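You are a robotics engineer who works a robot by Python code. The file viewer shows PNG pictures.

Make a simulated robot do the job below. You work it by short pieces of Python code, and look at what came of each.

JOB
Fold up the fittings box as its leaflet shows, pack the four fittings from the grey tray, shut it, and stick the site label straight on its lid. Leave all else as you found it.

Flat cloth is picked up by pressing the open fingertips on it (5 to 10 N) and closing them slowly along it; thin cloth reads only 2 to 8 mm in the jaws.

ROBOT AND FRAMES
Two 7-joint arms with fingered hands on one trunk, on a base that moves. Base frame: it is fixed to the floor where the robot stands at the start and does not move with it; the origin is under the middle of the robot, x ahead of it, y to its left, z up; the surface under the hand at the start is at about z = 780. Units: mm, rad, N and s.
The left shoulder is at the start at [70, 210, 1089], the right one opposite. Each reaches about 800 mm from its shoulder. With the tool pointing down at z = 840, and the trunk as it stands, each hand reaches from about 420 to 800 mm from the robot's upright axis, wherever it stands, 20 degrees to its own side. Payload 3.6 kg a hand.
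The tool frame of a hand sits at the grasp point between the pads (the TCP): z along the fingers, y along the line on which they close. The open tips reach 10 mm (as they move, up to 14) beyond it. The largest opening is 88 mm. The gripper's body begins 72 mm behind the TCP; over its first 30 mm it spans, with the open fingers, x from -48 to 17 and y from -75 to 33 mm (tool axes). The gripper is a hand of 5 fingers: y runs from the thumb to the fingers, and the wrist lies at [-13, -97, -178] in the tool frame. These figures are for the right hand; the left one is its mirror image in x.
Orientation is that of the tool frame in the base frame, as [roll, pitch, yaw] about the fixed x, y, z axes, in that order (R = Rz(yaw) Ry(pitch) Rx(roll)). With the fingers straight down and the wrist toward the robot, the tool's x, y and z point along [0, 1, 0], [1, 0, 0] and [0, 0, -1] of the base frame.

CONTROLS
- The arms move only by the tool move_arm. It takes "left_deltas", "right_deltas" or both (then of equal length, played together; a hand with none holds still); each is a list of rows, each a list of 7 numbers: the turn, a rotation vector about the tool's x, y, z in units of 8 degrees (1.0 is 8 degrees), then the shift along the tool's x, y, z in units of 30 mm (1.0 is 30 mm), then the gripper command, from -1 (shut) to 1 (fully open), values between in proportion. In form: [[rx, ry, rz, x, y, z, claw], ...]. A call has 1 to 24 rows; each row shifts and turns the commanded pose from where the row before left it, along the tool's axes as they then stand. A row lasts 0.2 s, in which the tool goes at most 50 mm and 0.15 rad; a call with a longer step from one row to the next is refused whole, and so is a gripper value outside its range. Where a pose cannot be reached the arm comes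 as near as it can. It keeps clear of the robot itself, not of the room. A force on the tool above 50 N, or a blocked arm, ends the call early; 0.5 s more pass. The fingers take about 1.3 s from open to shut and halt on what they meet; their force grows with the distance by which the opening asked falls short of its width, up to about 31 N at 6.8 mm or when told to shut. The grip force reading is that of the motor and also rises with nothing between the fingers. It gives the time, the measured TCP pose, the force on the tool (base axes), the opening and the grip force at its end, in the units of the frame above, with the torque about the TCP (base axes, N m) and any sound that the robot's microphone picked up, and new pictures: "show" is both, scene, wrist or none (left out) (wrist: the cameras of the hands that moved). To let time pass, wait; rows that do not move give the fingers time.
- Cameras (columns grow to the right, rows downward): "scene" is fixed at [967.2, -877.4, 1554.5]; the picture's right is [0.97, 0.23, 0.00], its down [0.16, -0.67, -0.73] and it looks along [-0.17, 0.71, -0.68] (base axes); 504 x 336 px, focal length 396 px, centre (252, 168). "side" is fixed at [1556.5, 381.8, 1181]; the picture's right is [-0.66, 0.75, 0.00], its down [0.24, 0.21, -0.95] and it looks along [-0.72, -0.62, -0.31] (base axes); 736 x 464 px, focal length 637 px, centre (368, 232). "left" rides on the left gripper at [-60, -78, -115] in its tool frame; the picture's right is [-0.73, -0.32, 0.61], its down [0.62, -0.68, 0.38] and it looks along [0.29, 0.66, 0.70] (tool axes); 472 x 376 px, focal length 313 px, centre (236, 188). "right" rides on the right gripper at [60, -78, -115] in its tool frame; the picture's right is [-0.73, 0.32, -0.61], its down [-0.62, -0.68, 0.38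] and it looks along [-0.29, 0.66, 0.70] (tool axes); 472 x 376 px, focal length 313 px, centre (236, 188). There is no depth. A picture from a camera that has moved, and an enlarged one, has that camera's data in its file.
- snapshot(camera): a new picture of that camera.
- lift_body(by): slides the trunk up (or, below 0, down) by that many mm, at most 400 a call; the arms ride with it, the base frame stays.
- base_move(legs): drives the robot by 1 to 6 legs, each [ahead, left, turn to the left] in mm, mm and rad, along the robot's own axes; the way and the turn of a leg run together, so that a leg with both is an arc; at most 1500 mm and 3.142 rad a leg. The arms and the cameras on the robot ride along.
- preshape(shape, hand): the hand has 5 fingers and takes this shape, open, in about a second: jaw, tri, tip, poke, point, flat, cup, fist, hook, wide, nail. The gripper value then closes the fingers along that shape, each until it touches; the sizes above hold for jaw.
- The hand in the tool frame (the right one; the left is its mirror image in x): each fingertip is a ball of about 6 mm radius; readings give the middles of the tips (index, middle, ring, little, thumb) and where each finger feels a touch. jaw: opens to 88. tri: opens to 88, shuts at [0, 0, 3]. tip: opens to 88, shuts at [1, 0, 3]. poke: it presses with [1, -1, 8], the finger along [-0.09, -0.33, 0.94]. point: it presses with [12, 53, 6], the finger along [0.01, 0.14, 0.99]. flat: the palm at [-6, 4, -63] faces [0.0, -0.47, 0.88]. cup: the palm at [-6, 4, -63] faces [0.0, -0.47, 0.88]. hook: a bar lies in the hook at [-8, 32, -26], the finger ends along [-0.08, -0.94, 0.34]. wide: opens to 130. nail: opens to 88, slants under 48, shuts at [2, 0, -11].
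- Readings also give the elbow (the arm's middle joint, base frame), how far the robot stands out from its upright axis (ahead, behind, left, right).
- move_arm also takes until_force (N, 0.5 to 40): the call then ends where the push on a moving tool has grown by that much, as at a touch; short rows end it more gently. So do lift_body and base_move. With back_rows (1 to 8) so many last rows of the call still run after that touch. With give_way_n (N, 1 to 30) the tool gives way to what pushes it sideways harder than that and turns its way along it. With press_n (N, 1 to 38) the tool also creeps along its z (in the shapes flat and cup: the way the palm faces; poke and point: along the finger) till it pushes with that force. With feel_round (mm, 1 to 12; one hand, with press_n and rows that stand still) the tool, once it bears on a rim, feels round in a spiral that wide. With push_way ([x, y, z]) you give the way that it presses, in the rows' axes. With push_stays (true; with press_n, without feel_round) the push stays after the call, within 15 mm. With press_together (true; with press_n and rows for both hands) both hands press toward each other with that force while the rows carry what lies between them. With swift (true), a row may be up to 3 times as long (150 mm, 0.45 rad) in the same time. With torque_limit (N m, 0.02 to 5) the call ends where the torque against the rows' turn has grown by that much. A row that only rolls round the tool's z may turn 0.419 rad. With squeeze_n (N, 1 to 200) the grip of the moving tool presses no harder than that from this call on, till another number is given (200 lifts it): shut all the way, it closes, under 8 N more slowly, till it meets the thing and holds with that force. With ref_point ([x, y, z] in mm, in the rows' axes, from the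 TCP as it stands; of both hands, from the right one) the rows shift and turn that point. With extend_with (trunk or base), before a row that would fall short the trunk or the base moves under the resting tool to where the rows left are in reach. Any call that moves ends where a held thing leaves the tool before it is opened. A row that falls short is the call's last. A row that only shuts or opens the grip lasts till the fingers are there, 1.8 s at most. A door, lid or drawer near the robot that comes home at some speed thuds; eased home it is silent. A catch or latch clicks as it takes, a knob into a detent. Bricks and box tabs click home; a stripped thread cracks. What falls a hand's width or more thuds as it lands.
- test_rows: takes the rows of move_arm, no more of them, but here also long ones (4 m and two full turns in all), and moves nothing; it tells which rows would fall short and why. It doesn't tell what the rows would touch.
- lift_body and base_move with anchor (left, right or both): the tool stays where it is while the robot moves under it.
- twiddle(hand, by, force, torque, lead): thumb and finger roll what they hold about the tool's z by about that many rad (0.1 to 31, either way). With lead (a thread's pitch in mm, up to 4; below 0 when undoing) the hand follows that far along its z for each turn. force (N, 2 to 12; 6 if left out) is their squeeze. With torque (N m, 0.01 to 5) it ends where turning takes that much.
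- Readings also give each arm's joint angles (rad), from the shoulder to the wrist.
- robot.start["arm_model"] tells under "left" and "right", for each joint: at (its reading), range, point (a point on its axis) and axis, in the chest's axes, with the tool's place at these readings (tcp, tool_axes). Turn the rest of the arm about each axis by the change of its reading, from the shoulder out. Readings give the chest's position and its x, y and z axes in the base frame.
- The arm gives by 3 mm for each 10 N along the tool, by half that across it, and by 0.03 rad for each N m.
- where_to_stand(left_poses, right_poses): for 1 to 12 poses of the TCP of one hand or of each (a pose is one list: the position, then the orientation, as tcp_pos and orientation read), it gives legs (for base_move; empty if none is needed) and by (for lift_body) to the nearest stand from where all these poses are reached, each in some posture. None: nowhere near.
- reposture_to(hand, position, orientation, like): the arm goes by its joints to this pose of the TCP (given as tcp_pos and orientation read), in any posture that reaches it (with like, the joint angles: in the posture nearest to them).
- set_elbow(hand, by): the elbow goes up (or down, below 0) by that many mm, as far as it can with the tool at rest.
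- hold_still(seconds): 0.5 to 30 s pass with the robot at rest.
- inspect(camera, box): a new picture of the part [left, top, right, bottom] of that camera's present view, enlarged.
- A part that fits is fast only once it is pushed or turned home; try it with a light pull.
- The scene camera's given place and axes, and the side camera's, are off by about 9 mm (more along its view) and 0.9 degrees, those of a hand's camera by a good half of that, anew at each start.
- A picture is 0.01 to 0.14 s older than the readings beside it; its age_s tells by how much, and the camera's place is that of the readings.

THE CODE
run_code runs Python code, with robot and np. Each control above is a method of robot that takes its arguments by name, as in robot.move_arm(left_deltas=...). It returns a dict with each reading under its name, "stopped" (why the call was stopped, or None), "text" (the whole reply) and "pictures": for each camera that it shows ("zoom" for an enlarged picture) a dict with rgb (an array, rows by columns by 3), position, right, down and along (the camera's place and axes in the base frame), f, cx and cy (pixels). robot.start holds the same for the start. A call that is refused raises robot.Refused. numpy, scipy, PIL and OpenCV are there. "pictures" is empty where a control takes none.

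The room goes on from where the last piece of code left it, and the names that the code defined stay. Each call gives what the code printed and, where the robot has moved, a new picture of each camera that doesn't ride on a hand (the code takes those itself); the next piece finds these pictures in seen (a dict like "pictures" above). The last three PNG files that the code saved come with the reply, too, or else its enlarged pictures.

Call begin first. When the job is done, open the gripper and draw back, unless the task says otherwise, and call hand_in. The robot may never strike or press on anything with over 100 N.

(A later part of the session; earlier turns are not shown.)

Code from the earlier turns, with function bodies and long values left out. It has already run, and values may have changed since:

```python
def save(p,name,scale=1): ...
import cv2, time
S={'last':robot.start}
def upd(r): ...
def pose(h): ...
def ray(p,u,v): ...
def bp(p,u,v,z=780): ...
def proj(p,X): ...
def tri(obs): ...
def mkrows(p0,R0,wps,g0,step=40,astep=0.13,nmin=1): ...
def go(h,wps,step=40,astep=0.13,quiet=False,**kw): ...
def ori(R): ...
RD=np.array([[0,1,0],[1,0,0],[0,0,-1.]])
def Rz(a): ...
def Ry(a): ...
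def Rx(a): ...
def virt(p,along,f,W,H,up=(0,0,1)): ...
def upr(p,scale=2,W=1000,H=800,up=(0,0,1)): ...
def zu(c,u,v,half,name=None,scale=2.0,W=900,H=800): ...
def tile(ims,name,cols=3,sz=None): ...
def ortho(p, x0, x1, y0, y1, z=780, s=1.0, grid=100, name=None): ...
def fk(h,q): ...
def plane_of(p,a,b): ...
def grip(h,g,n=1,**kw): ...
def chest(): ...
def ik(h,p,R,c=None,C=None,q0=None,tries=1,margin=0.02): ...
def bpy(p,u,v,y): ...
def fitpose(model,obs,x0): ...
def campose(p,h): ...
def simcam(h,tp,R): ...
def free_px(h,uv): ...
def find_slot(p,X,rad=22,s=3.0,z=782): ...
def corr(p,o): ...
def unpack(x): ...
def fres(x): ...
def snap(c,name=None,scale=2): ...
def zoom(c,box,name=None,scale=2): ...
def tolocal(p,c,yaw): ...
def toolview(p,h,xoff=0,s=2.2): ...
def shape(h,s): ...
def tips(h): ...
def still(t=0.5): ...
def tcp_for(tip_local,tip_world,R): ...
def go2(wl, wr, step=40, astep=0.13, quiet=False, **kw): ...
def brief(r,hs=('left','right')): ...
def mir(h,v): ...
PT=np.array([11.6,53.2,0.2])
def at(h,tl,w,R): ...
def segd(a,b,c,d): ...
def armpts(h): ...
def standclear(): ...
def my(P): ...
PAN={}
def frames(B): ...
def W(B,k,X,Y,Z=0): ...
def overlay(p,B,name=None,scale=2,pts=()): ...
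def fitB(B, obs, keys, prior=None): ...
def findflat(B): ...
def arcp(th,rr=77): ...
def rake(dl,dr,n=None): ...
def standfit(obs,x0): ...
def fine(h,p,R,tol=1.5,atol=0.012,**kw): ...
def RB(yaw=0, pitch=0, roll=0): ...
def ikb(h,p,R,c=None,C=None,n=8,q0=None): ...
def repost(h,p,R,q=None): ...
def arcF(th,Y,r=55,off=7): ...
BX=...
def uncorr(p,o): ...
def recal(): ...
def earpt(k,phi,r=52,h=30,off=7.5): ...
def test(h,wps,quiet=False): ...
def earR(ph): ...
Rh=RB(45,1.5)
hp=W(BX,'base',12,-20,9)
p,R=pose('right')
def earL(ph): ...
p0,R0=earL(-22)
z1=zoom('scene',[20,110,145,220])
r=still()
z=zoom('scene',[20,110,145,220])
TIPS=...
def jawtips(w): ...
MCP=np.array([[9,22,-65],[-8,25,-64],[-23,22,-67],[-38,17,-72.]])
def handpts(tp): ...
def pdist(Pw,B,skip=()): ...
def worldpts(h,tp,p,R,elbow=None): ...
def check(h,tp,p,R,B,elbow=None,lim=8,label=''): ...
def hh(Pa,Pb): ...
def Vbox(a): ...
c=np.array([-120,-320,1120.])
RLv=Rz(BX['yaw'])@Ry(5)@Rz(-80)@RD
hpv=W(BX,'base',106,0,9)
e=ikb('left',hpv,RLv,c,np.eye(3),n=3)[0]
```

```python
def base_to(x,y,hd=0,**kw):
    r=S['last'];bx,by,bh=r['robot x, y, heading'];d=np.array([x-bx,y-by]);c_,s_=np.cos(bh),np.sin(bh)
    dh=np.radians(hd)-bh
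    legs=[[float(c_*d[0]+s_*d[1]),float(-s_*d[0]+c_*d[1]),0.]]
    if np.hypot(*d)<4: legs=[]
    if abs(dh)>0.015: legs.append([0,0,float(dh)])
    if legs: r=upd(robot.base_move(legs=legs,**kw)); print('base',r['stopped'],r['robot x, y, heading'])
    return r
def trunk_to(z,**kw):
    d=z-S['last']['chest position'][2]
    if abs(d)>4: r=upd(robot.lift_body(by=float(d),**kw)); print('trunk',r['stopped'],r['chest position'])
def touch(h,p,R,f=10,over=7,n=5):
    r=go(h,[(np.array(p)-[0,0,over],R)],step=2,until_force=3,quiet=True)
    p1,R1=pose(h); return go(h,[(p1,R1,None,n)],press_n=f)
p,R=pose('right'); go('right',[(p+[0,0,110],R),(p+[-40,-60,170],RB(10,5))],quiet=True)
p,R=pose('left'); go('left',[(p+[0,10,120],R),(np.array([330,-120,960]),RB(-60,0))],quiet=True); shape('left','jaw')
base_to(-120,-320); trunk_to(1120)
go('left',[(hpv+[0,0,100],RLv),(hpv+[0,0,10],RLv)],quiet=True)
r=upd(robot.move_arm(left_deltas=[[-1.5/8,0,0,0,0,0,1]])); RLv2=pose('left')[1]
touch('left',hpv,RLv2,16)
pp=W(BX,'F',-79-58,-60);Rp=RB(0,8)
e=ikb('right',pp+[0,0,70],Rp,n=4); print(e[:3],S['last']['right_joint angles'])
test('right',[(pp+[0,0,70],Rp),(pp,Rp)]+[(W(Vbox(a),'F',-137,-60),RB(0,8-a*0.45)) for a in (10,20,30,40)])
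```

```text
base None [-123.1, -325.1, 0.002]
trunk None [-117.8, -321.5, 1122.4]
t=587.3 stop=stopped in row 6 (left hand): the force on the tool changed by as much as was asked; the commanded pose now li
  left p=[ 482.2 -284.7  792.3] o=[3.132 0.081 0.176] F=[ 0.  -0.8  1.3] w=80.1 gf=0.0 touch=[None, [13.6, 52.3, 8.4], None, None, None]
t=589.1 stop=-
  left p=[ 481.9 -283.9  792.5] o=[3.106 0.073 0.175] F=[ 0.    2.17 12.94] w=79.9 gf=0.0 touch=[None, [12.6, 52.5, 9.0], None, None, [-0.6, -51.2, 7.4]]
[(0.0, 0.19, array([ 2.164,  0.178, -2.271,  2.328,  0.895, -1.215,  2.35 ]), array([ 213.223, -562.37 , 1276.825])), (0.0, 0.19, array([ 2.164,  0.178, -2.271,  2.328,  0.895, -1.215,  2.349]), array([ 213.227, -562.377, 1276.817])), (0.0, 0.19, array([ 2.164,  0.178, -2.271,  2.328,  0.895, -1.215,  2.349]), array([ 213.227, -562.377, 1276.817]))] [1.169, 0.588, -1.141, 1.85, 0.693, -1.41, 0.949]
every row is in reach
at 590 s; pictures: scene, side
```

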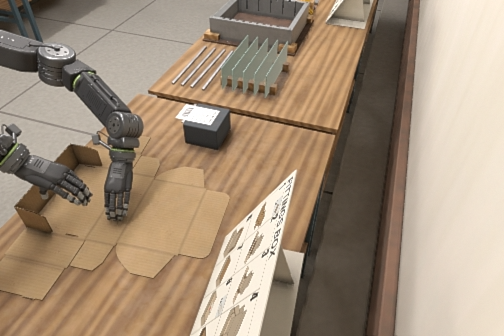

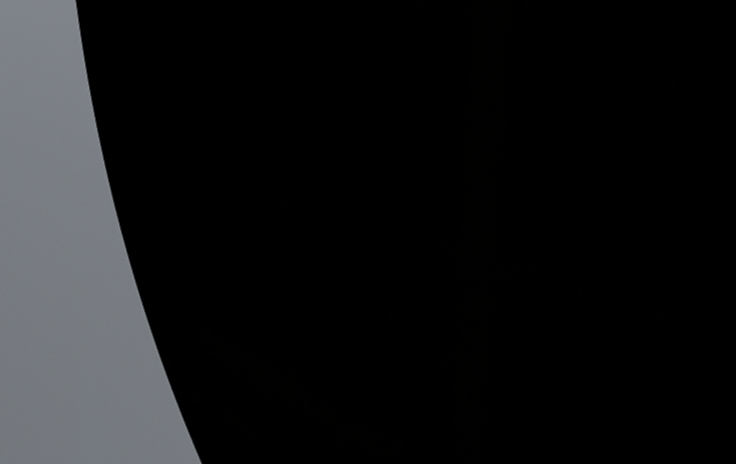

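```python
r=go('right',[(pp+[0,0,60],Rp,0.0)],step=25); fine('right',pp+[0,0,60],Rp)
r=go('right',[(pp,Rp)],step=10,until_force=3); print(r['right_joint angles'])
overlay(snap('right'),BX,'r.png');
```

```text
t=594.3 stop=-
  right p=[ 295.9 -343.3  897.8] o=[ 3.005 -0.002  1.572] F=[ 0.3 -0.5  0.4] w=43.9 gf=0.0
t=599.1 stop=-
  right p=[ 298.9 -343.6  840.7] o=[3.003 0.    1.572] F=[ 0.4  0.  -0.8] w=43.9 gf=0.0
[1.862, 0.194, -2.286, 2.248, 0.67, -1.36, 2.347]
at 600 s; pictures: scene, side, r.png
```

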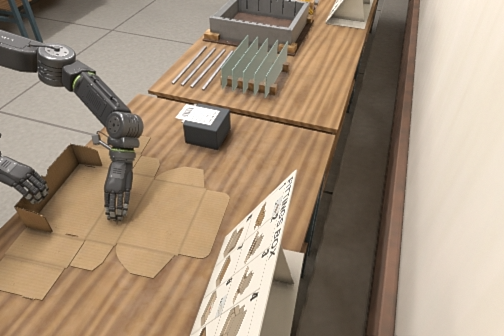

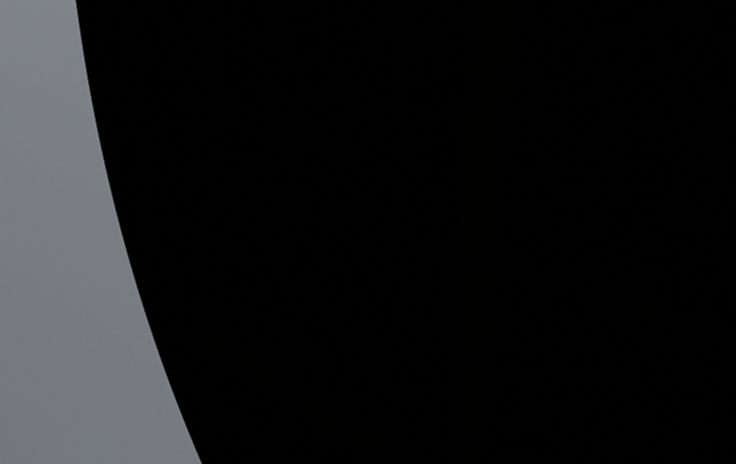

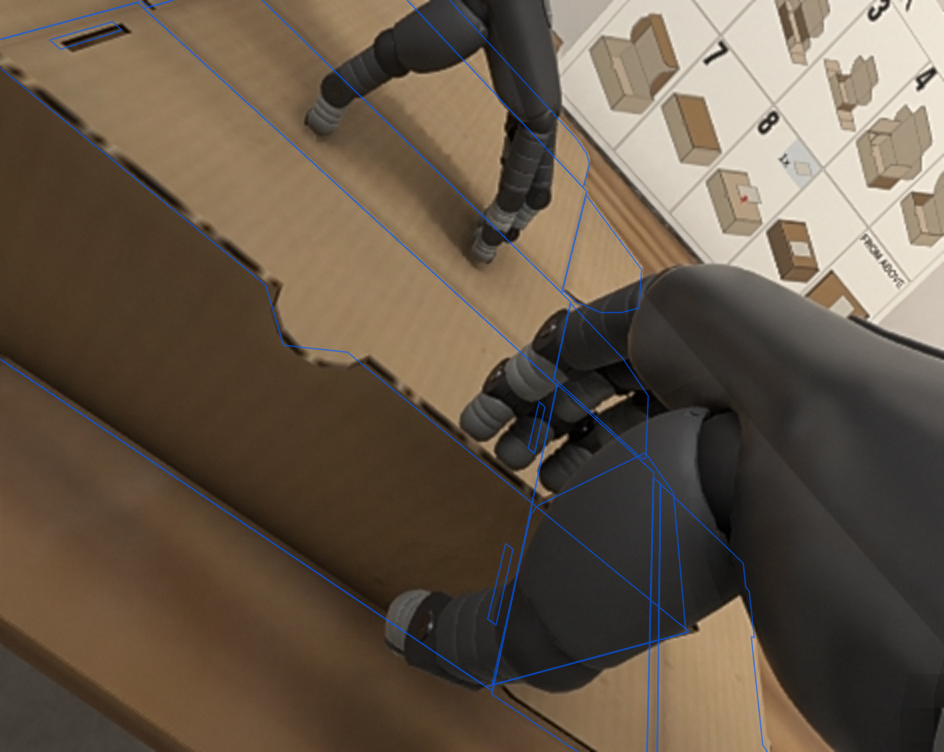

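```python
grip('right',-1,1,squeeze_n=8); r=still(0.8); brief(r)
for As in ((4,8,12,16,20),(25,30,35,39)):
    r=go('right',[(W(Vbox(a),'F',-137,-60),RB(0,8-a*0.45)) for a in As],step=7,quiet=True); r=still(); brief(r)
z=zoom('scene',[0,110,200,300]); overlay(z,Vbox(39),'z.png');
```

```text
t=604.9 stop=-
  left p=[ 482.1 -284.   790.9] o=[3.108 0.074 0.177] F=[ 1.    0.74 18.01] w=76.0 gf=0.0 touch=[None, [13.5, 52.3, 9.1], None, None, [3.8, -50.9, 7.0]]
  right p=[ 298.8 -343.4  840.6] o=[3.003 0.001 1.575] F=[-0.23  0.26 -0.07] w=0.0 gf=8.2 touch=[[6.8, -3.1, 3.5], [-9.6, -3.5, 1.5], [-22.9, -1.5, -0.2], [-36.5, -1.8, -9.8], [0.4, -6.0, 3.0]]
t=608.4 stop=-
  left p=[ 482.1 -283.7  791.3] o=[3.106 0.074 0.177] F=[ 0.66 -0.18 17.59] w=76.0 gf=0.0 touch=[None, [13.3, 53.2, 9.9], None, None, [4.1, -50.9, 7.7]]
  right p=[ 324.  -342.5  888.2] o=[-3.126  0.004  1.569] F=[-1.71  2.39 -1.3 ] w=0.0 gf=7.9 touch=[[4.7, -2.1, 0.9], [-9.8, -1.8, 2.3], [-23.1, -2.0, 0.4], [-36.3, 1.7, -10.7], [1.1, -6.4, 3.7]]
t=612.2 stop=-
  left p=[ 482.6 -286.7  792. ] o=[3.11  0.072 0.177] F=[ 1.88 -0.56 17.93] w=76.0 gf=0.0 touch=[None, [12.5, 51.3, 8.8], None, None, [4.2, -50.5, 7.2]]
  right p=[ 368.4 -344.5  929.4] o=[-2.972 -0.006  1.564] F=[-3.22  3.08 -0.44] w=0.0 gf=7.8 touch=[[6.0, 2.4, -14.6], [-9.8, -3.2, 0.4], [-22.9, -1.7, -2.3], [-36.2, 2.3, -12.5], [1.0, -8.1, 4.0]]
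at 613 s; pictures: scene, side, z.png
```

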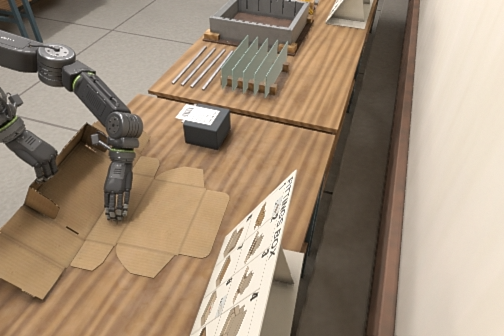

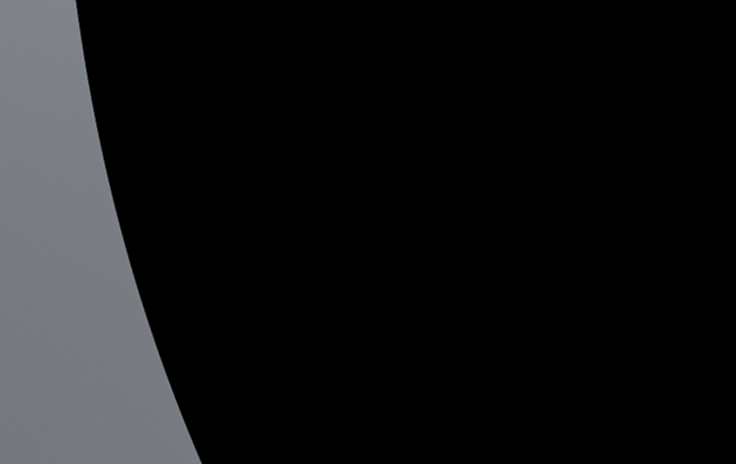

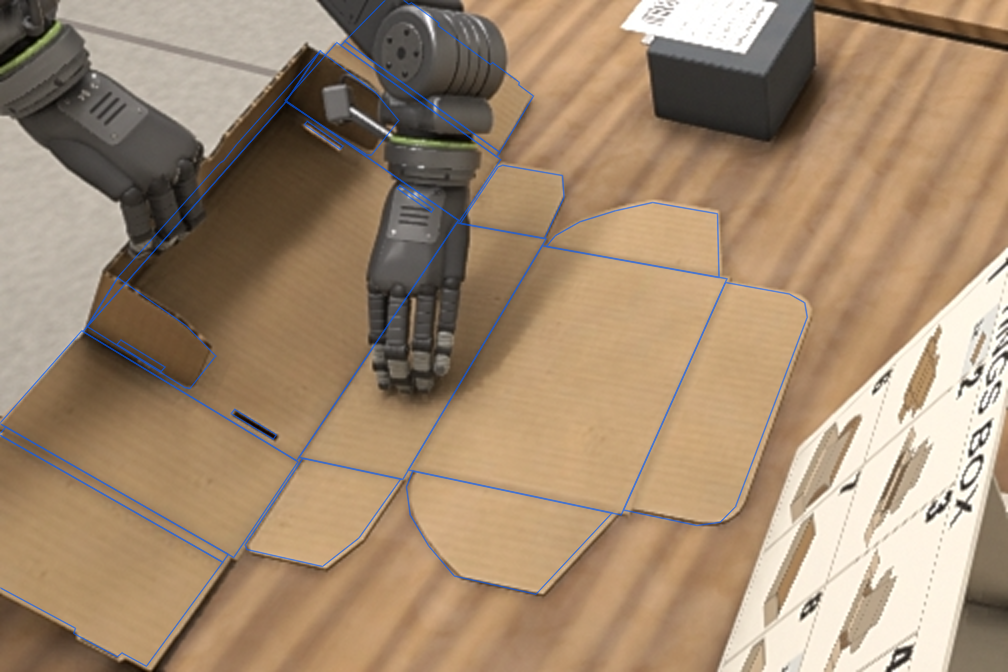

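```python
r=go('right',[(W(Vbox(a),'F',-137,-60),RB(0,8-a*0.45)) for a in (33,27,21,18)],step=9,quiet=True); r=still(); brief(r)
p,R=pose('left'); go('left',[(p+[0,0,30],R),(p+[-30,90,150],R)],step=25,quiet=True)
r=go('right',[(W(Vbox(a),'F',-137,-60),RB(0,8-a*0.45)) for a in (13,8,4,0)],step=7,quiet=True); r=still(); brief(r)
grip('right',0.0,1,squeeze_n=200)
p,R=pose('right'); go('right',[(p+[0,0,60],R),(p+[90,-40,120],RB(0,0))],step=25,quiet=True)
z=zoom('scene',[0,110,250,300]); overlay(z,dict(BX,B=18),'z.png');
```

```text
t=617.7 stop=-
  left p=[ 482.5 -286.6  791.8] o=[3.112 0.074 0.181] F=[ 1.1  -0.13 17.43] w=75.9 gf=0.1 touch=[None, [13.2, 51.3, 8.6], None, None, [4.4, -51.3, 7.5]]
  right p=[ 324.7 -346.1  883.8] o=[-3.14   0.     1.574] F=[-1.35  2.11  0.24] w=0.0 gf=8.2 touch=[[6.1, 2.3, -13.1], [-8.8, -2.1, 1.3], [-22.6, -0.8, -0.5], [-36.6, 1.6, -10.8], [-0.1, -5.3, 3.9]]
t=624.9 stop=-
  left p=[ 452.4 -197.7  935.6] o=[3.131 0.081 0.176] F=[-0.14  0.11 -0.17] w=80.2 gf=0.1
  right p=[ 297.1 -344.8  839.2] o=[ 2.998 -0.001  1.572] F=[0.59 0.59 1.52] w=0.0 gf=7.6 touch=[[5.2, -1.5, 3.2], [-7.8, -0.8, 2.1], [-21.5, -2.2, -0.6], None, [0.3, -4.5, 2.5]]
at 630 s; pictures: scene, side, z.png
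```

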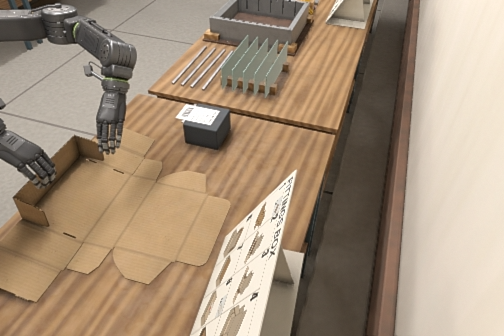

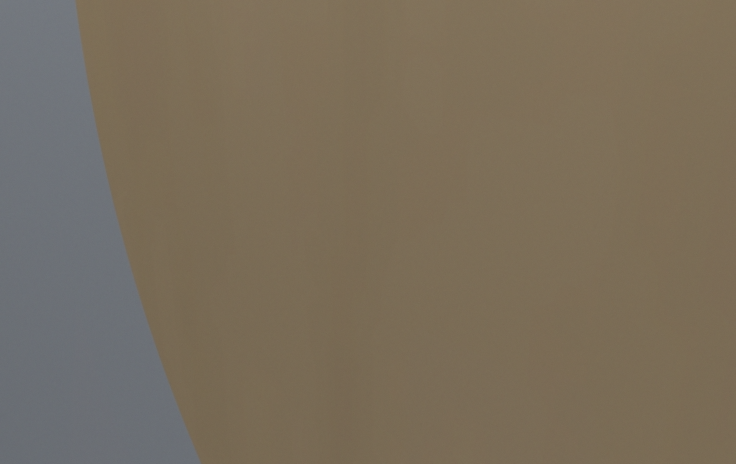

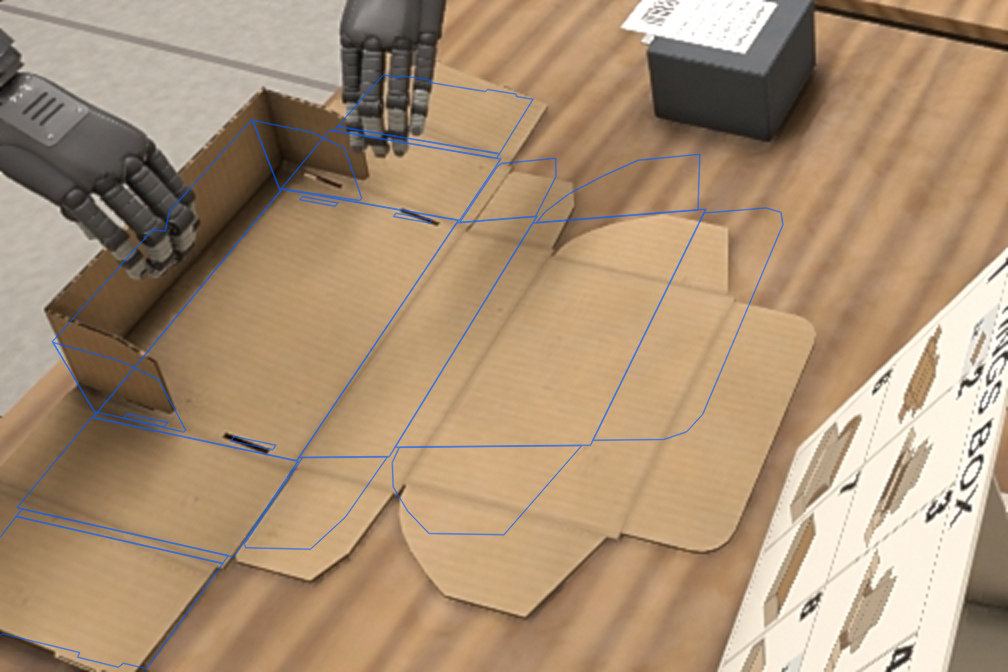

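```python
b=fitB(Vbox(14),[(z,'base',(42,-116.5),(246/2,443/2)),(z,'base',(-42,116.5),(323/2,180/2)),(z,'base',(42,116.5),(419/2,217/2)),(z,'F',(-156,120),(265/2,88/2)),(z,'F',(-156,-120),(46/2,309/2)),(z,'lid',(310.5,-112),(621/2,539/2)),(z,'dR',(280,-180.5),(526/2,616/2)),(z,'eBR',(139,-194),(348/2,555/2)),(z,'dL',(280,180.5),(728/2,227/2))],['x','y','z','yaw','pitch','B','F'])
c=W(b,'base',79,0); BX.update(yaw=b['yaw'],B=b['B']); d=c-W(BX,'base',79,0); BX.update(x=BX['x']+d[0],y=BX['y']+d[1]); print(BX,c)
p,R=pose('right'); go('right',[(np.array([420,-450,1020]),RD)],quiet=True); shape('right','hook')
base_to(-30,-260)
RLv=Rz(BX['yaw'])@Ry(-6)@Rz(-80)@RD@Rx(-1.5); hpv=W(BX,'base',40,35,9)
e=ikb('left',hpv,RLv,n=3)[0];print(e)
HK=np.array([-8,34,-20.])
def hookp(th,Y=-20,r=288,tilt=0):
    b=dict(BX,B=th); return at('right',HK,W(b,'tuck',79+r,Y,0),RB(0,tilt))
for th in (14,40,60,80):
    ps=hookp(th);e2=ikb('right',*ps,n=3)[0];print(e2)
    check('left','jaw',hpv,RLv,dict(BX,B=th),e[3],label=th);check('right','hook',*ps,dict(BX,B=th),e2[3],label=th);print(hh(worldpts('left','jaw',hpv,RLv,e[3]),worldpts('right','hook',*ps,e2[3])))
```

```text
{'x': 381.8, 'y': -281.2, 'z': 795.2, 'yaw': -1.3, 'pitch': 11.4, 'B': 7.9, 'F': 81.9} res mm [  6.4  -4.5   0.8  -0.1   1.4  -3.2  -3.3   0.8   3.3  -0.1   1.5  -3.2   6.8  -3.4 -15.6  10.6  -1.2   3. ]
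{'x': np.float64(380.24182395835845), 'y': np.float64(-281.1646400390539), 'z': 781.5, 'yaw': -1.3, 'pitch': 0, 'roll': 0, 'F': 90, 'eFR': 89, 'eFL': 88, 'B': 7.9} [ 459.221 -282.957  779.585]
base None [-25.7, -255.4, 0.008]
(0.0, 0.62, array([ 1.076,  0.651, -1.472,  1.865,  1.213, -0.796, -0.28 ]), array([ 272.667,  116.666, 1000.185]))
(0.0, 0.35, array([ 1.363, -0.047, -1.523,  0.443,  1.026, -0.871,  0.7  ]), array([ 341.821, -423.072, 1060.379]))
14 left base{4: -2, 0: 2, 1: 2, 2: 7} table{4: 0, 0: 4, 1: 4}
14 right tuck{12: -7, 10: -7, 11: -6, 0: -2}
(148, 13, 40)
(0.0, 0.36, array([ 1.738,  0.252, -1.859,  1.18 ,  1.238, -1.056,  1.112]), array([ 344.639, -515.841, 1164.385]))
40 left base{4: -2, 0: 2, 1: 2, 2: 7} table{4: 0, 0: 4, 1: 4}
40 right tuck{10: -8, 12: -8, 2: -7, 0: -6}
(142, 24, 30)
(0.0, 0.32, array([ 2.048,  0.349, -2.014,  1.581,  1.38 , -1.093,  1.338]), array([ 313.427, -546.902, 1247.28 ]))
60 left base{4: -2, 0: 2, 1: 2, 2: 7} B{3: 6, 2: 7} table{4: 0, 0: 4, 1: 4}
60 right tuck{12: -8, 10: -7, 4: -5, 0: -4}
(139, 24, 30)
(0.0, 0.29, array([ 2.306,  0.405, -2.074,  1.945,  1.472, -1.121,  1.564]), array([ 269.674, -564.198, 1307.454]))
80 left base{4: -2, 0: 2, 1: 2, 2: 7} B{3: -4, 13: -2, 2: 3, 12: 6} table{4: 0, 0: 4, 1: 4}
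80 right tuck{12: -8, 1: -6, 10: -6, 4: -3}
(138, 24, 14)
at 637 s; pictures: scene, side
```

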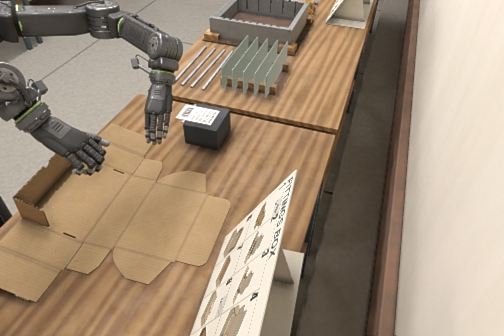

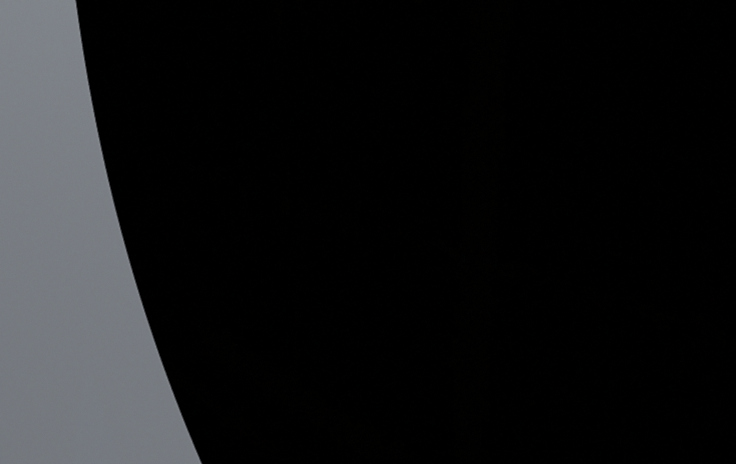

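```python
b=fitB(Vbox(14),[(z,'base',(42,-116.5),(246/2,443/2)),(z,'base',(-42,116.5),(323/2,180/2)),(z,'base',(42,116.5),(419/2,217/2)),(z,'F',(-156,120),(265/2,88/2)),(z,'F',(-156,-120),(46/2,309/2)),(z,'lid',(310.5,-112),(621/2,539/2)),(z,'dR',(280,-180.5),(526/2,616/2)),(z,'dL',(280,180.5),(728/2,227/2))],['x','y','z','yaw','pitch','B','F'])
c=W(b,'base',79,0); BX.update(yaw=b['yaw'],B=b['B']); d=c-W(BX,'base',79,0); BX.update(x=round(float(BX['x']+d[0]),1),y=round(float(BX['y']+d[1]),1)); print(BX,c)
shape('right','flat')
RLv=Rz(BX['yaw'])@Ry(-6)@Rz(-80)@RD@Rx(-0.5); hpv=W(BX,'base',28,25,9)
go('left',[(hpv+[0,0,110],RLv),(hpv+[0,0,35],RLv),(hpv+[0,0,10],RLv)],step=15,quiet=True)
touch('left',hpv,RLv,15)
z=zoom('scene',[0,110,250,300]); overlay(z,BX,'z.png');
FTH=np.array([33.9,48.3,-40.4])
def lidp(th,r=175,Y=-128,off=9,yaw=75):
    return at('right',FTH,W(dict(BX,B=th),'lid',79+r,Y,-off),RB(yaw,24))
for th in (14,30,50,70,82):
    ps=lidp(th);e2=ikb('right',*ps,n=3)[0];print(e2)
    check('left','jaw',*pose('left'),dict(BX,B=th),np.array(S['last']['left_elbow']),label=th);check('right','flat',*ps,dict(BX,B=th),e2[3],label=th)
```

```text
{'x': 388.7, 'y': -293.5, 'z': 806.6, 'yaw': -2.1, 'pitch': 13.2, 'B': 12.9, 'F': 84.2} res mm [ 0.8  0.3 -0.8 -0.4  0.6 -0.6 -0.5 -0.5  0.3  1.1 -2.2 -1.1  0.8  0.6  1.   0.7]
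{'x': 386.6, 'y': -293.4, 'z': 781.5, 'yaw': -2.1, 'pitch': 0, 'roll': 0, 'F': 90, 'eFR': 89, 'eFL': 88, 'B': 12.9} [ 465.561 -296.318  788.56 ]
t=648.4 stop=stopped in row 9 (left hand): the force on the tool changed by as much as was asked; the commanded pose now li
  left p=[ 415.  -269.4  792. ] o=[ 3.116 -0.1    0.139] F=[0.3 0.9 0.5] w=80.2 gf=0.1 touch=[None, None, None, None, [-1.5, -51.4, 6.4]]
t=650.0 stop=-
  left p=[ 416.2 -269.7  790.9] o=[ 3.12  -0.102  0.143] F=[-0.98  1.08 13.21] w=77.4 gf=0.0 touch=[None, [6.2, 53.4, 9.6], None, None, [-4.3, -55.4, 6.0]]
(32.5, 0.16, array([ 1.233,  0.317, -2.237,  0.194,  0.304,  1.148,  1.197]), array([ 318.658, -539.418, 1005.46 ]))
14 left base{4: 0, 0: 1, 1: 1, 2: 6} table{4: 2, 0: 3, 1: 4}
14 right lid{10: 3} dR{20: -12, 10: -8, 11: -3, 4: 1}
(10.7, 0.16, array([ 1.287,  0.342, -2.102,  0.195,  0.132,  1.257,  1.281]), array([ 324.333, -544.647, 1024.036]))
30 left base{4: 0, 0: 1, 1: 1, 2: 6} table{4: 2, 0: 3, 1: 4}
30 right dR{20: -7, 10: -3, 4: 2, 14: 2}
(0.0, 0.42, array([ 1.478,  0.67 , -1.999,  0.859, -0.079,  0.998,  1.383]), array([ 297.911, -635.245, 1085.473]))
50 left base{4: 0, 0: 1, 1: 1, 2: 6} table{4: 2, 0: 3, 1: 4}
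50 right dR{20: 0, 4: 2, 14: 3, 10: 4}
(0.0, 0.58, array([ 1.526,  0.921, -1.877,  1.295, -0.317,  0.834,  1.565]), array([ 250.592, -693.138, 1103.312]))
70 left base{4: 0, 0: 1, 1: 1, 2: 6} table{4: 2, 0: 3, 1: 4}
70 right dR{4: 1, 14: 2, 20: 7}
(0.0, 0.45, array([ 1.716,  1.004, -2.114,  1.502, -0.194,  0.734,  1.502]), array([ 229.435, -711.234, 1133.417]))
82 left base{4: 0, 0: 1, 1: 1, 2: 6} B{3: 5, 13: 7} table{4: 2, 0: 3, 1: 4}
82 right dR{14: 1, 4: 1}
at 651 s; pictures: scene, side, z.png
```

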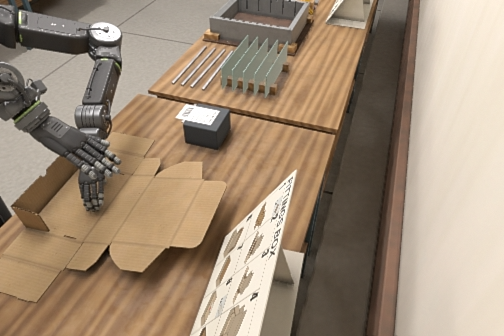

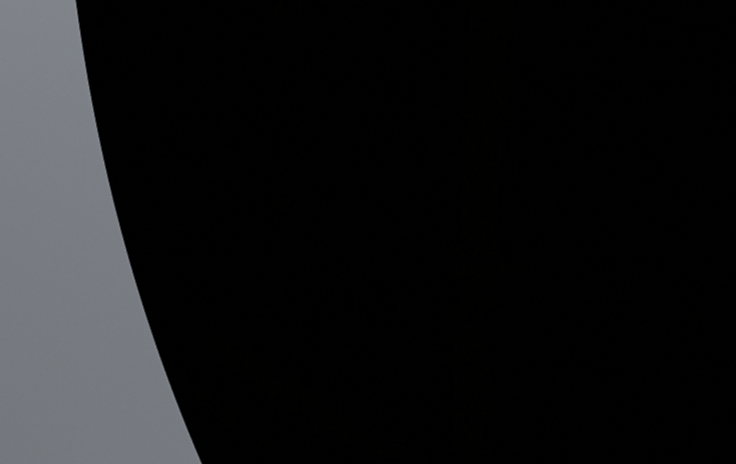

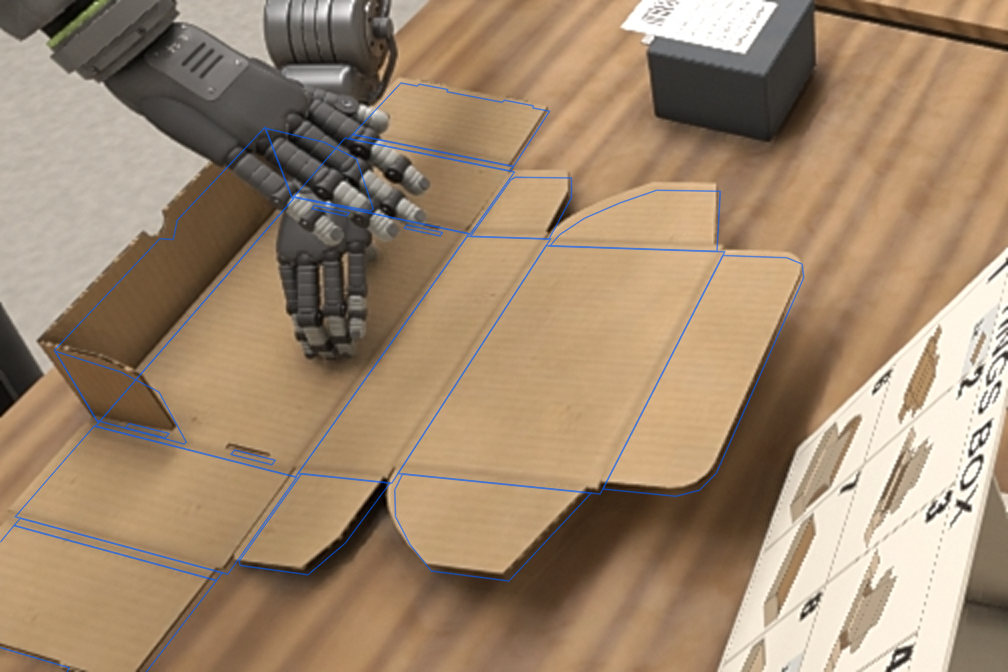

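```python
BX=fitB(BX,[(z,'base',(42,-116.5,1),(248/2,450/2)),(z,'base',(42,116.5,1),(421/2,225/2)),(z,'F',(-156,-120),(41/2,340/2)),(z,'lid',(310.5,-112,1),(600/2,488/2)),(z,'dR',(280,-180.5,1),(507/2,573/2)),(z,'dL',(280,180.5,1),(717/2,184/2)),(z,'IL',(73,283,1),(547/2,106/2))],['x','y','yaw','B','F'])
base_to(10,-255,anchor='left'); brief(S['last'])
def lidp(th,r=175,Y=-128,off=9,yaw=62):
    return at('right',FTH,W(dict(BX,B=th),'lid',79+r,Y,-off),RB(yaw,24))
p0,R0=lidp(8); ax=Rz(BX['yaw']+62)@np.array([1.,0,0])
for ps in [(p0-ax*110,R0),(p0,R0),lidp(20)]:
    e2=ikb('right',*ps,n=3)[0];print(e2); check('right','flat',*ps,BX,e2[3])
test('right',[(p0-ax*110+[0,0,130],R0),(p0-ax*110,R0),(p0,R0)]+[lidp(t) for t in (20,40,60,80)])
```

```text
{'x': 382.7, 'y': -288.7, 'yaw': -2.0, 'B': 12.5, 'F': 82.2} res mm [ 2.2 -0.3 -0.1 -0.5 -0.1  0.9 -1.4 -0.9 -0.1 -0.2 -0.   1.8 -0.4 -0.1]
base None [7.8, -258.9, 0.004]
t=654.2 stop=-
  left p=[ 417.6 -270.4  790. ] o=[ 3.114 -0.105  0.138] F=[-3.2  0.6 12.3] w=77.9 gf=0.0 touch=[None, [5.6, 51.8, 10.6], None, None, [-0.9, -55.4, 6.3]]
  right p=[ 547.  -387.4 1019.3] o=[3.139 0.    1.565] F=[ 0.2 -0.9 -0.3] w=80.6 gf=0.1
(0.0, 0.53, array([ 1.071,  0.862, -1.632,  0.868, -0.203,  0.887,  1.253]), array([ 272.745, -680.504, 1013.452]))
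 right table{14: 0, 1: 5, 2: 5, 0: 6}
(0.0, 0.63, array([ 1.177,  0.596, -1.811,  0.718, -0.061,  0.789,  1.279]), array([ 325.198, -615.168, 1011.504]))
 right dR{20: -2, 10: 3, 11: 6} table{14: 0, 1: 5, 2: 5, 0: 6}
(0.0, 0.68, array([ 1.11 ,  0.723, -1.494,  0.944, -0.488,  0.733,  1.545]), array([ 303.147, -647.651, 1012.666]))
 right lid{0: -6, 11: -3, 1: -2, 10: 0} tuck{1: -2, 11: 3} dR{11: -4, 14: -2, 10: -1, 0: 0}
every row is in reach
at 656 s; pictures: scene, side
```

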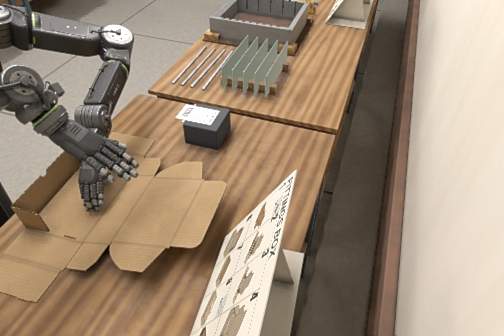

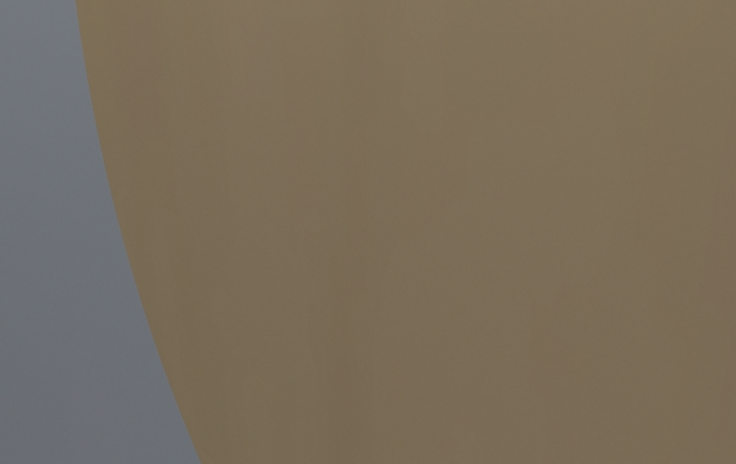

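```python
p0,R0=lidp(9.3)
go('right',[(p0-ax*110+[0,0,130],R0),(p0-ax*110+[0,0,25],R0)],step=30,quiet=True); fine('right',p0-ax*110+[0,0,25],R0)
r=go('right',[(p0-ax*110,R0),(p0,R0)],step=8,until_force=4); print(tips('right')[:,2])
if not r['stopped']:
    for ths in ((14,20,26,32,40),(48,56,64,72)):
        r=go('right',[lidp(t) for t in ths],step=10,quiet=True); r=still(); brief(r)
z=zoom('scene',[0,90,250,300]); overlay(z,dict(BX,B=72),'z.png');
```

```text
t=668.6 stop=-
  right p=[ 648.  -466.9  745. ] o=[2.723 0.005 2.621] F=[ 0.6  0.7 -0.9] w=80.6 gf=0.1
[796.938 792.501 797.001 798.207 799.514]
t=672.3 stop=-
  left p=[ 417.4 -269.6  792. ] o=[ 3.12  -0.103  0.135] F=[-0.7   0.13  4.16] w=75.9 gf=0.0 touch=[None, [6.3, 54.2, 9.8], None, None, [-4.2, -52.1, 7.2]]
  right p=[ 612.4 -463.3  830.4] o=[ 2.715 -0.002  2.619] F=[ 0.68 -0.62 -1.13] w=80.6 gf=0.0
t=676.3 stop=-
  left p=[ 416.5 -270.8  791. ] o=[ 3.118 -0.106  0.13 ] F=[-2.53 -0.01  3.86] w=75.7 gf=0.1 touch=[None, None, [26.3, 54.1, 5.9], None, [-2.7, -51.2, 6.5]]
  right p=[ 534.6 -462.6  889.2] o=[ 2.734 -0.002  2.61 ] F=[ 1.83 -0.16  0.2 ] w=80.6 gf=0.0 touch=[None, None, None, None, [28.8, 7.8, -65.3]]
at 677 s; pictures: scene, side, z.png
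```

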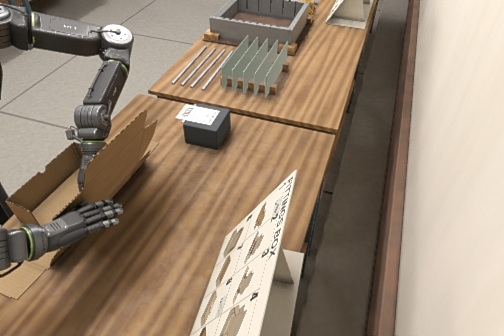

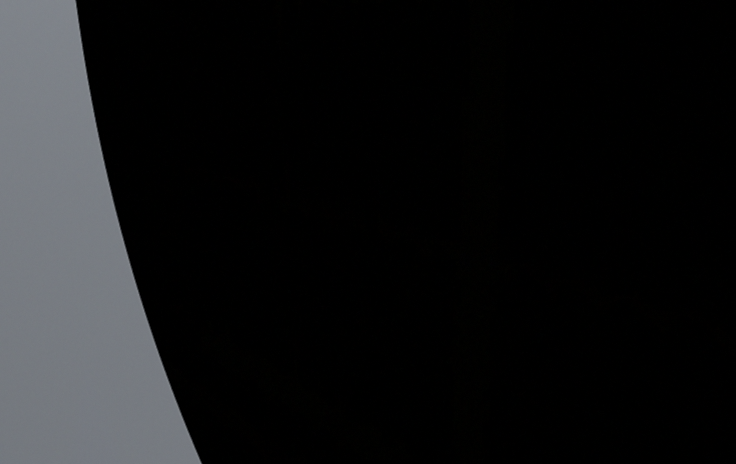

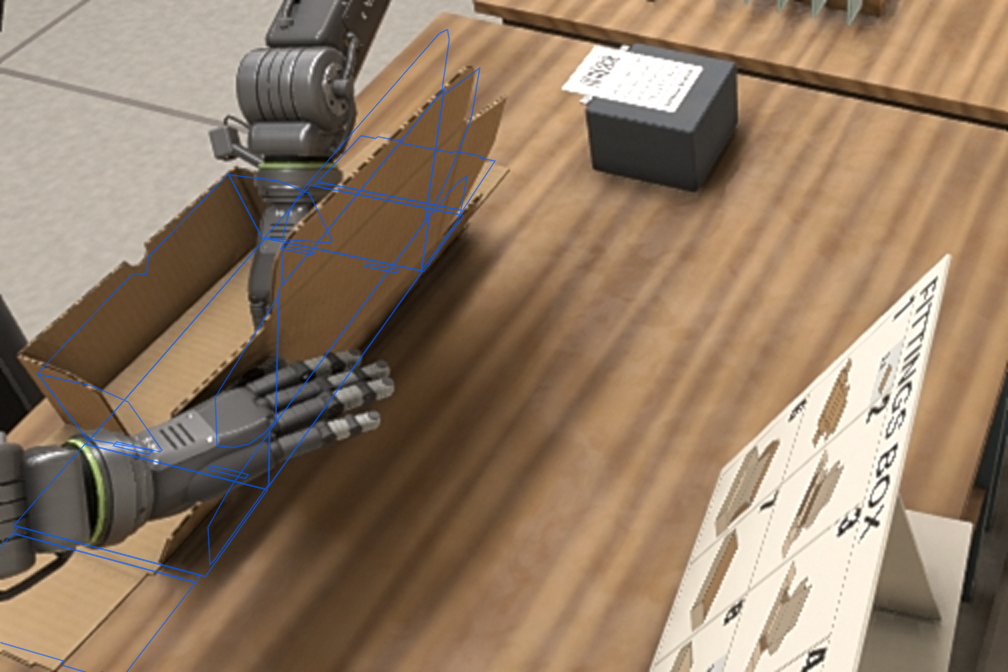

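```python
p,R=pose('left'); r=go('left',[(p,R,None,5)],press_n=12,push_stays=True)
p,R=pose('right'); go('right',[(p+[70,-20,-30],R),(p+[60,-130,-20],R),(p+[-60,-200,60],R)],step=15,quiet=True)
z=zoom('scene',[0,90,250,300]); overlay(z,dict(BX,B=50,yaw=-15),'z.png'); pl=snap('left','l.png'); pr=snap('right','r.png')
```

```text
t=680.3 stop=-
  left p=[ 417.  -270.5  790.8] o=[ 3.122 -0.107  0.131] F=[-1.96  0.63 10.22] w=75.7 gf=0.1 touch=[None, None, [26.3, 53.9, 4.5], None, [-3.6, -51.3, 7.0]]
  {'left_still pressing with': 12}
at 689 s; pictures: scene, side, z.png, l.png, r.png
```

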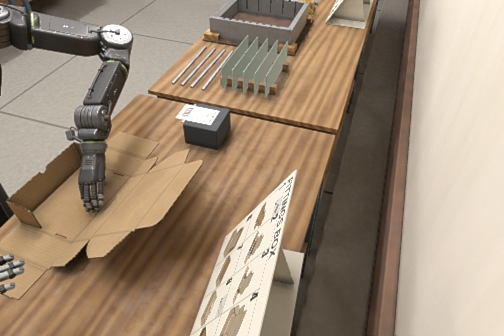

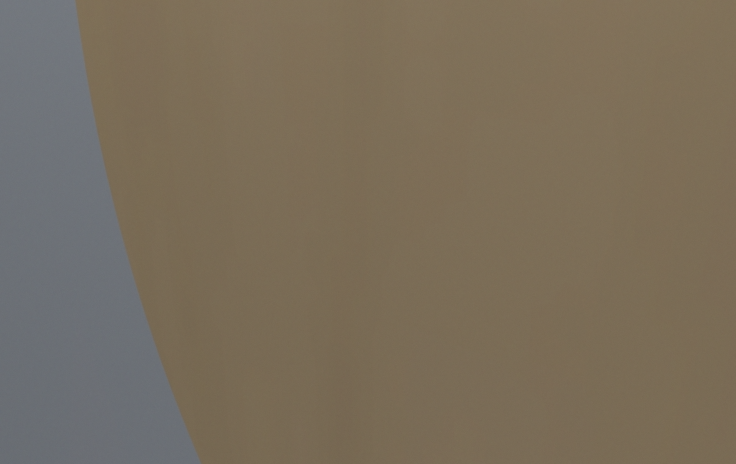

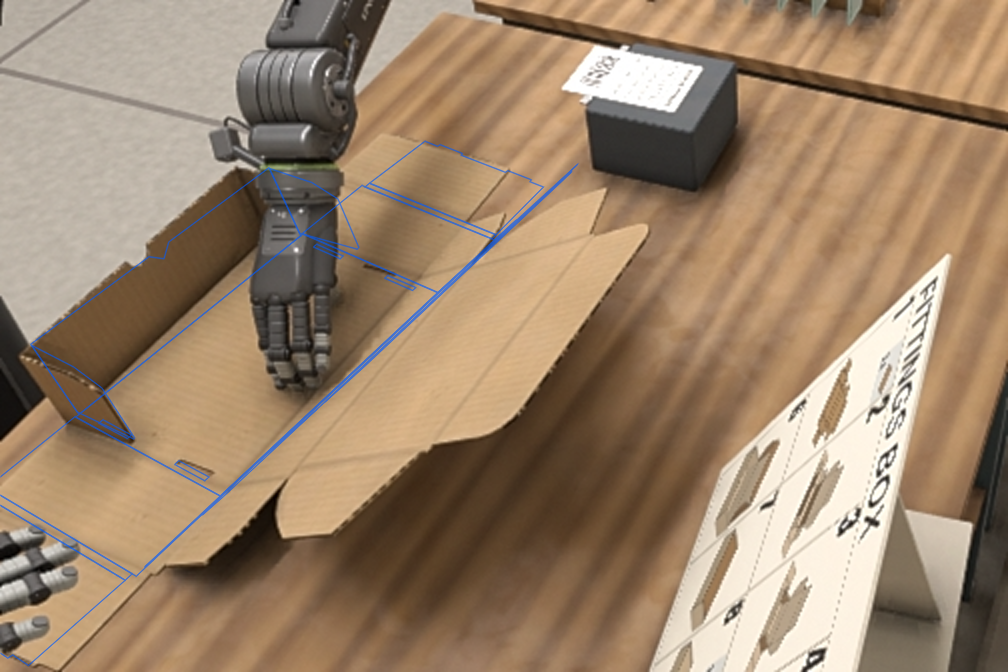

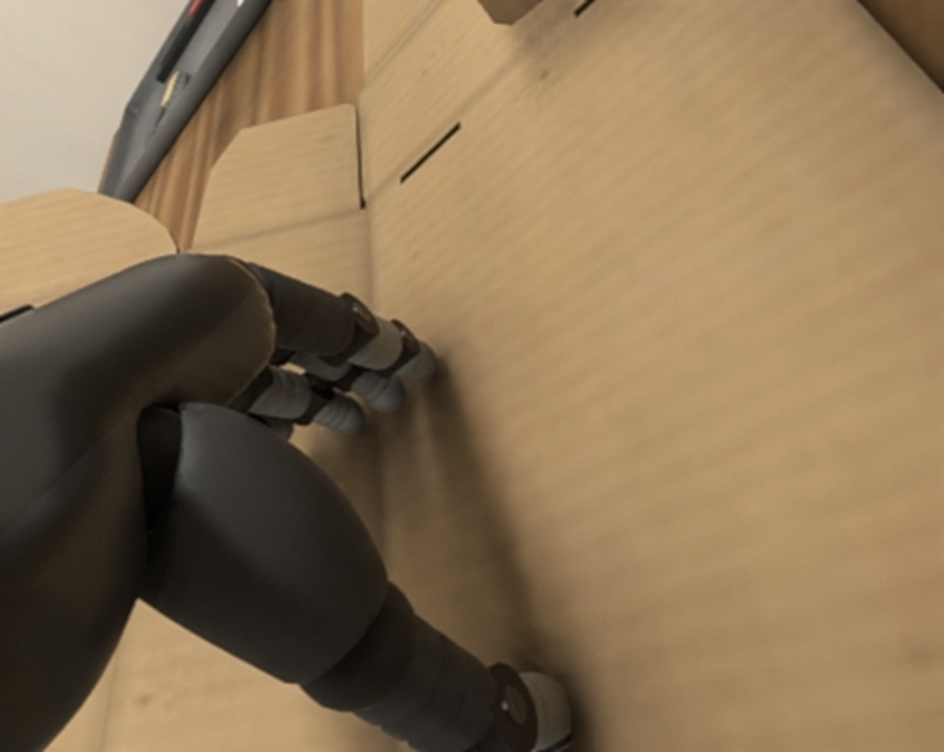

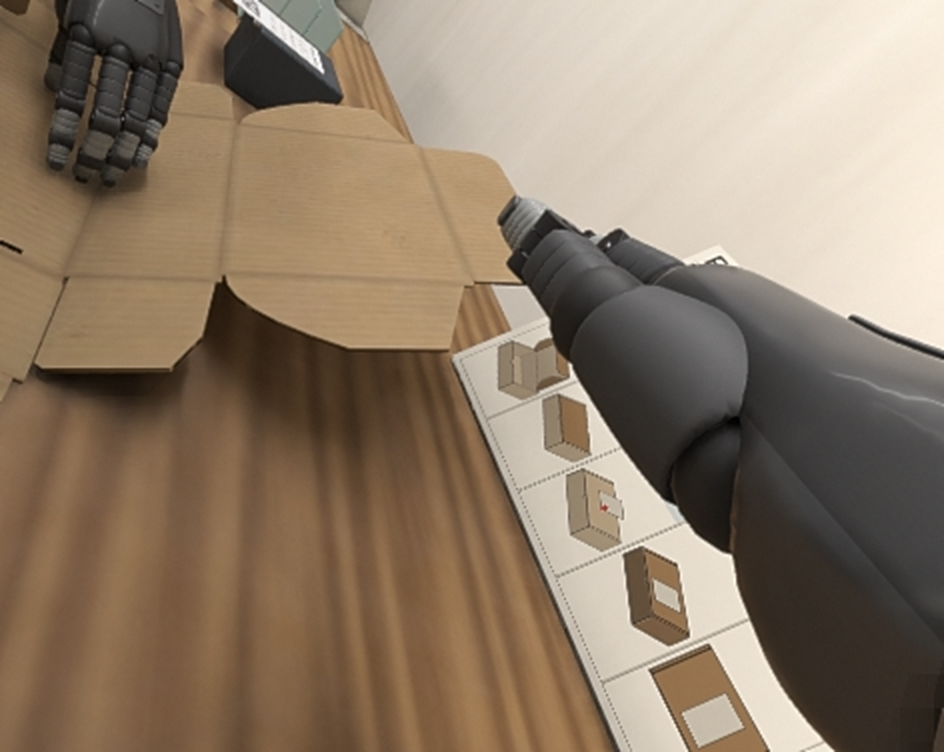

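```python
BX=fitB(dict(BX,B=30,yaw=-12),[(z,'base',(42,-116.5,1),(195/2,467/2)),(z,'base',(42,116.5,1),(377/2,269/2)),(z,'F',(-156,-120),(19/2,356/2)),(z,'F',(-156,120),(238/2,168/2)),(z,'lid',(310.5,-112,1),(432/2,447/2)),(z,'dR',(280,-180.5,1),(331/2,534/2)),(z,'dL',(280,180.5,1),(606/2,189/2)),(z,'IL',(-73,283,1),(380/2,135/2)),(pl,'base',(42,-116.5,1),(430/2,153/2)),(pr,'dR',(280,-180.5,1),(448/2,347/2)),(pr,'dR',(224,-180.5,1),(350/2,346/2))],['x','y','yaw','B','F','lid'])
def lidp(th,r=245,Y=-85,off=9,yaw=80):
    return at('right',FTH,W(dict(BX,B=th,lid=0),'tuck',79+r,Y,-off),RB(yaw,24))
RLv=Rz(BX['yaw'])@Ry(-10)@Rz(-80)@RD@Rx(-0.5); hpv=W(BX,'base',15,25,9)
e=ikb('left',hpv,RLv,n=3)[0];print(e)
for th in (24,40,60,85):
    ps=lidp(th);e2=ikb('right',*ps,n=3)[0];print(e2)
    b=dict(BX,B=max(th,BX['B']));check('left','jaw',hpv,RLv,b,e[3],label=th);check('right','flat',*ps,b,e2[3],label=th)
```

```text
{'x': 371.0, 'y': -287.9, 'yaw': -7.9, 'B': 36.4, 'F': 83.3, 'lid': -5.2} res mm [ 1.6  0.2  1.2  1.2  1.5  0.6 -1.5 -0.4 -3.1  1.2  2.3 -0.5 -0.5 -0.8 -0.1 -1.2 -1.7 -1.  -0.8  1.2 -2.  -0.2]
(0.0, 0.42, array([ 1.033,  0.67 , -1.529,  2.092,  0.977, -0.826, -0.138]), array([299.299, 120.976, 991.541]))
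(10.1, 0.16, array([ 1.299,  0.317, -1.997,  0.195,  0.019,  1.227,  1.33 ]), array([ 364.47 , -537.694, 1030.171]))
24 left base{4: -1, 0: 1, 1: 3, 2: 8} table{4: 1, 0: 3, 1: 5}
24 right 
(0.0, 0.27, array([ 1.121,  0.615, -1.02 ,  0.866,  2.143, -1.144, -1.358]), array([ 324.548, -623.948, 1020.744]))
40 left base{4: -1, 0: 1, 1: 3, 2: 8} table{4: 1, 0: 3, 1: 5}
40 right lid{14: 5, 4: 7} tuck{10: -8, 14: -6, 4: -1, 11: 1}
(0.0, 0.42, array([ 1.101,  0.886, -1.05 ,  1.397,  2.138, -0.998, -1.07 ]), array([ 276.626, -689.089, 1038.268]))
60 left base{4: -1, 0: 1, 1: 3, 2: 8} table{4: 1, 0: 3, 1: 5}
60 right lid{14: 2, 4: 7} tuck{14: -6, 10: -5, 4: -1}
(0.0, 0.59, array([ 1.064,  1.175, -1.055,  1.91 ,  2.115, -0.825, -0.832]), array([ 210.482, -741.106, 1065.795]))
85 left base{4: -1, 0: 1, 1: 3, 2: 8} table{4: 1, 0: 3, 1: 5}
85 right lid{14: 0, 4: 7} tuck{14: -5, 4: -1, 10: 4} dR{14: 6}
at 689 s; pictures: none, as the robot has not moved
```

```python
p0,R0=lidp(27,r=240); ax=Rz(BX['yaw']+80)@np.array([1.,0,0])
test('right',[(p0-ax*130,R0),(p0,R0)]+[lidp(t) for t in (40,60,85)])
go('right',[(p0-ax*130,R0)],step=30,quiet=True); r=go('right',[(p0,R0)],step=12,until_force=3)
p,R=pose('left'); go('left',[(p+[0,0,10],R),(hpv+[0,0,10],RLv)],step=12,quiet=True)
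def hold(h,p,R,f=14):
    r=go(h,[(np.array(p)-[0,0,7],R)],step=2,until_force=3,quiet=True)
    p1,R1=pose(h); return go(h,[(p1,R1,None,5)],press_n=f,push_stays=True)
hold('left',hpv,RLv,15)
for ths in ((33,39,45,52,60),(67,74,80,85)):
    r=go('right',[lidp(t) for t in ths],step=12,quiet=True); r=still(); brief(r)
z=zoom('scene',[0,60,250,300]); overlay(z,dict(BX,B=85,lid=0),'z.png'); overlay(snap('left'),dict(BX,B=85,lid=0),'l.png');
```

```text
right hand would fall short: row 1 (row 1: joint 6 at its end (1 is at the shoulder); short by 9.0 mm and 0.017 rad; another posture of the arm reaches the last pose; with extend_with the robot looks for a place from which the rows are in reach)
t=700.2 stop=-
  right p=[ 676.7 -450.2  827.7] o=[ 2.723 -0.002  2.824] F=[-0.6 -0.1  0.5] w=80.6 gf=0.0
  {'left_still pressing with': 12}
t=703.4 stop=stopped in row 6 (left hand): the force on the tool changed by as much as was asked; the commanded pose now li
  left p=[ 389.2 -265.1  790.6] o=[ 3.103 -0.169  0.037] F=[0.6 0.6 2.8] w=83.9 gf=0.1 touch=[None, None, None, None, [-1.1, -51.2, 5.8]]
t=705.0 stop=-
  left p=[ 388.9 -265.4  791.1] o=[ 3.118 -0.174  0.036] F=[-0.61  0.09 12.2 ] w=78.5 gf=0.0 touch=[[-6.3, 50.9, 6.9], [5.8, 53.3, 9.0], None, None, [-2.8, -58.3, 4.7]]
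  {'left_still pressing with': 15}
t=710.5 stop=-
  left p=[ 389.4 -264.9  789. ] o=[ 3.12  -0.174  0.036] F=[-0.36  1.7  14.28] w=79.8 gf=0.1 touch=[[-6.4, 48.9, 6.7], [6.4, 51.9, 8.5], None, None, [-2.8, -57.4, 5.4]]
  right p=[ 589.  -439.4  933. ] o=[2.722 0.003 2.832] F=[ 1.03  0.03 -0.7 ] w=80.6 gf=0.1 touch=[None, None, None, None, [40.2, 47.6, -43.5]]
  {'left_still pressing with': 15}
t=714.4 stop=-
  left p=[ 389.8 -264.5  789.3] o=[ 3.114 -0.174  0.037] F=[-0.02  3.44 14.73] w=77.3 gf=0.1 touch=[None, [6.1, 51.7, 10.2], None, None, [-4.6, -57.0, 5.2]]
  right p=[ 493.3 -423.5  966.9] o=[ 2.727 -0.005  2.829] F=[0.71 0.29 0.36] w=80.6 gf=0.1 touch=[None, None, None, None, [38.8, 30.4, -49.7]]
  {'left_still pressing with': 15}
at 716 s; pictures: scene, side, z.png, l.png
```

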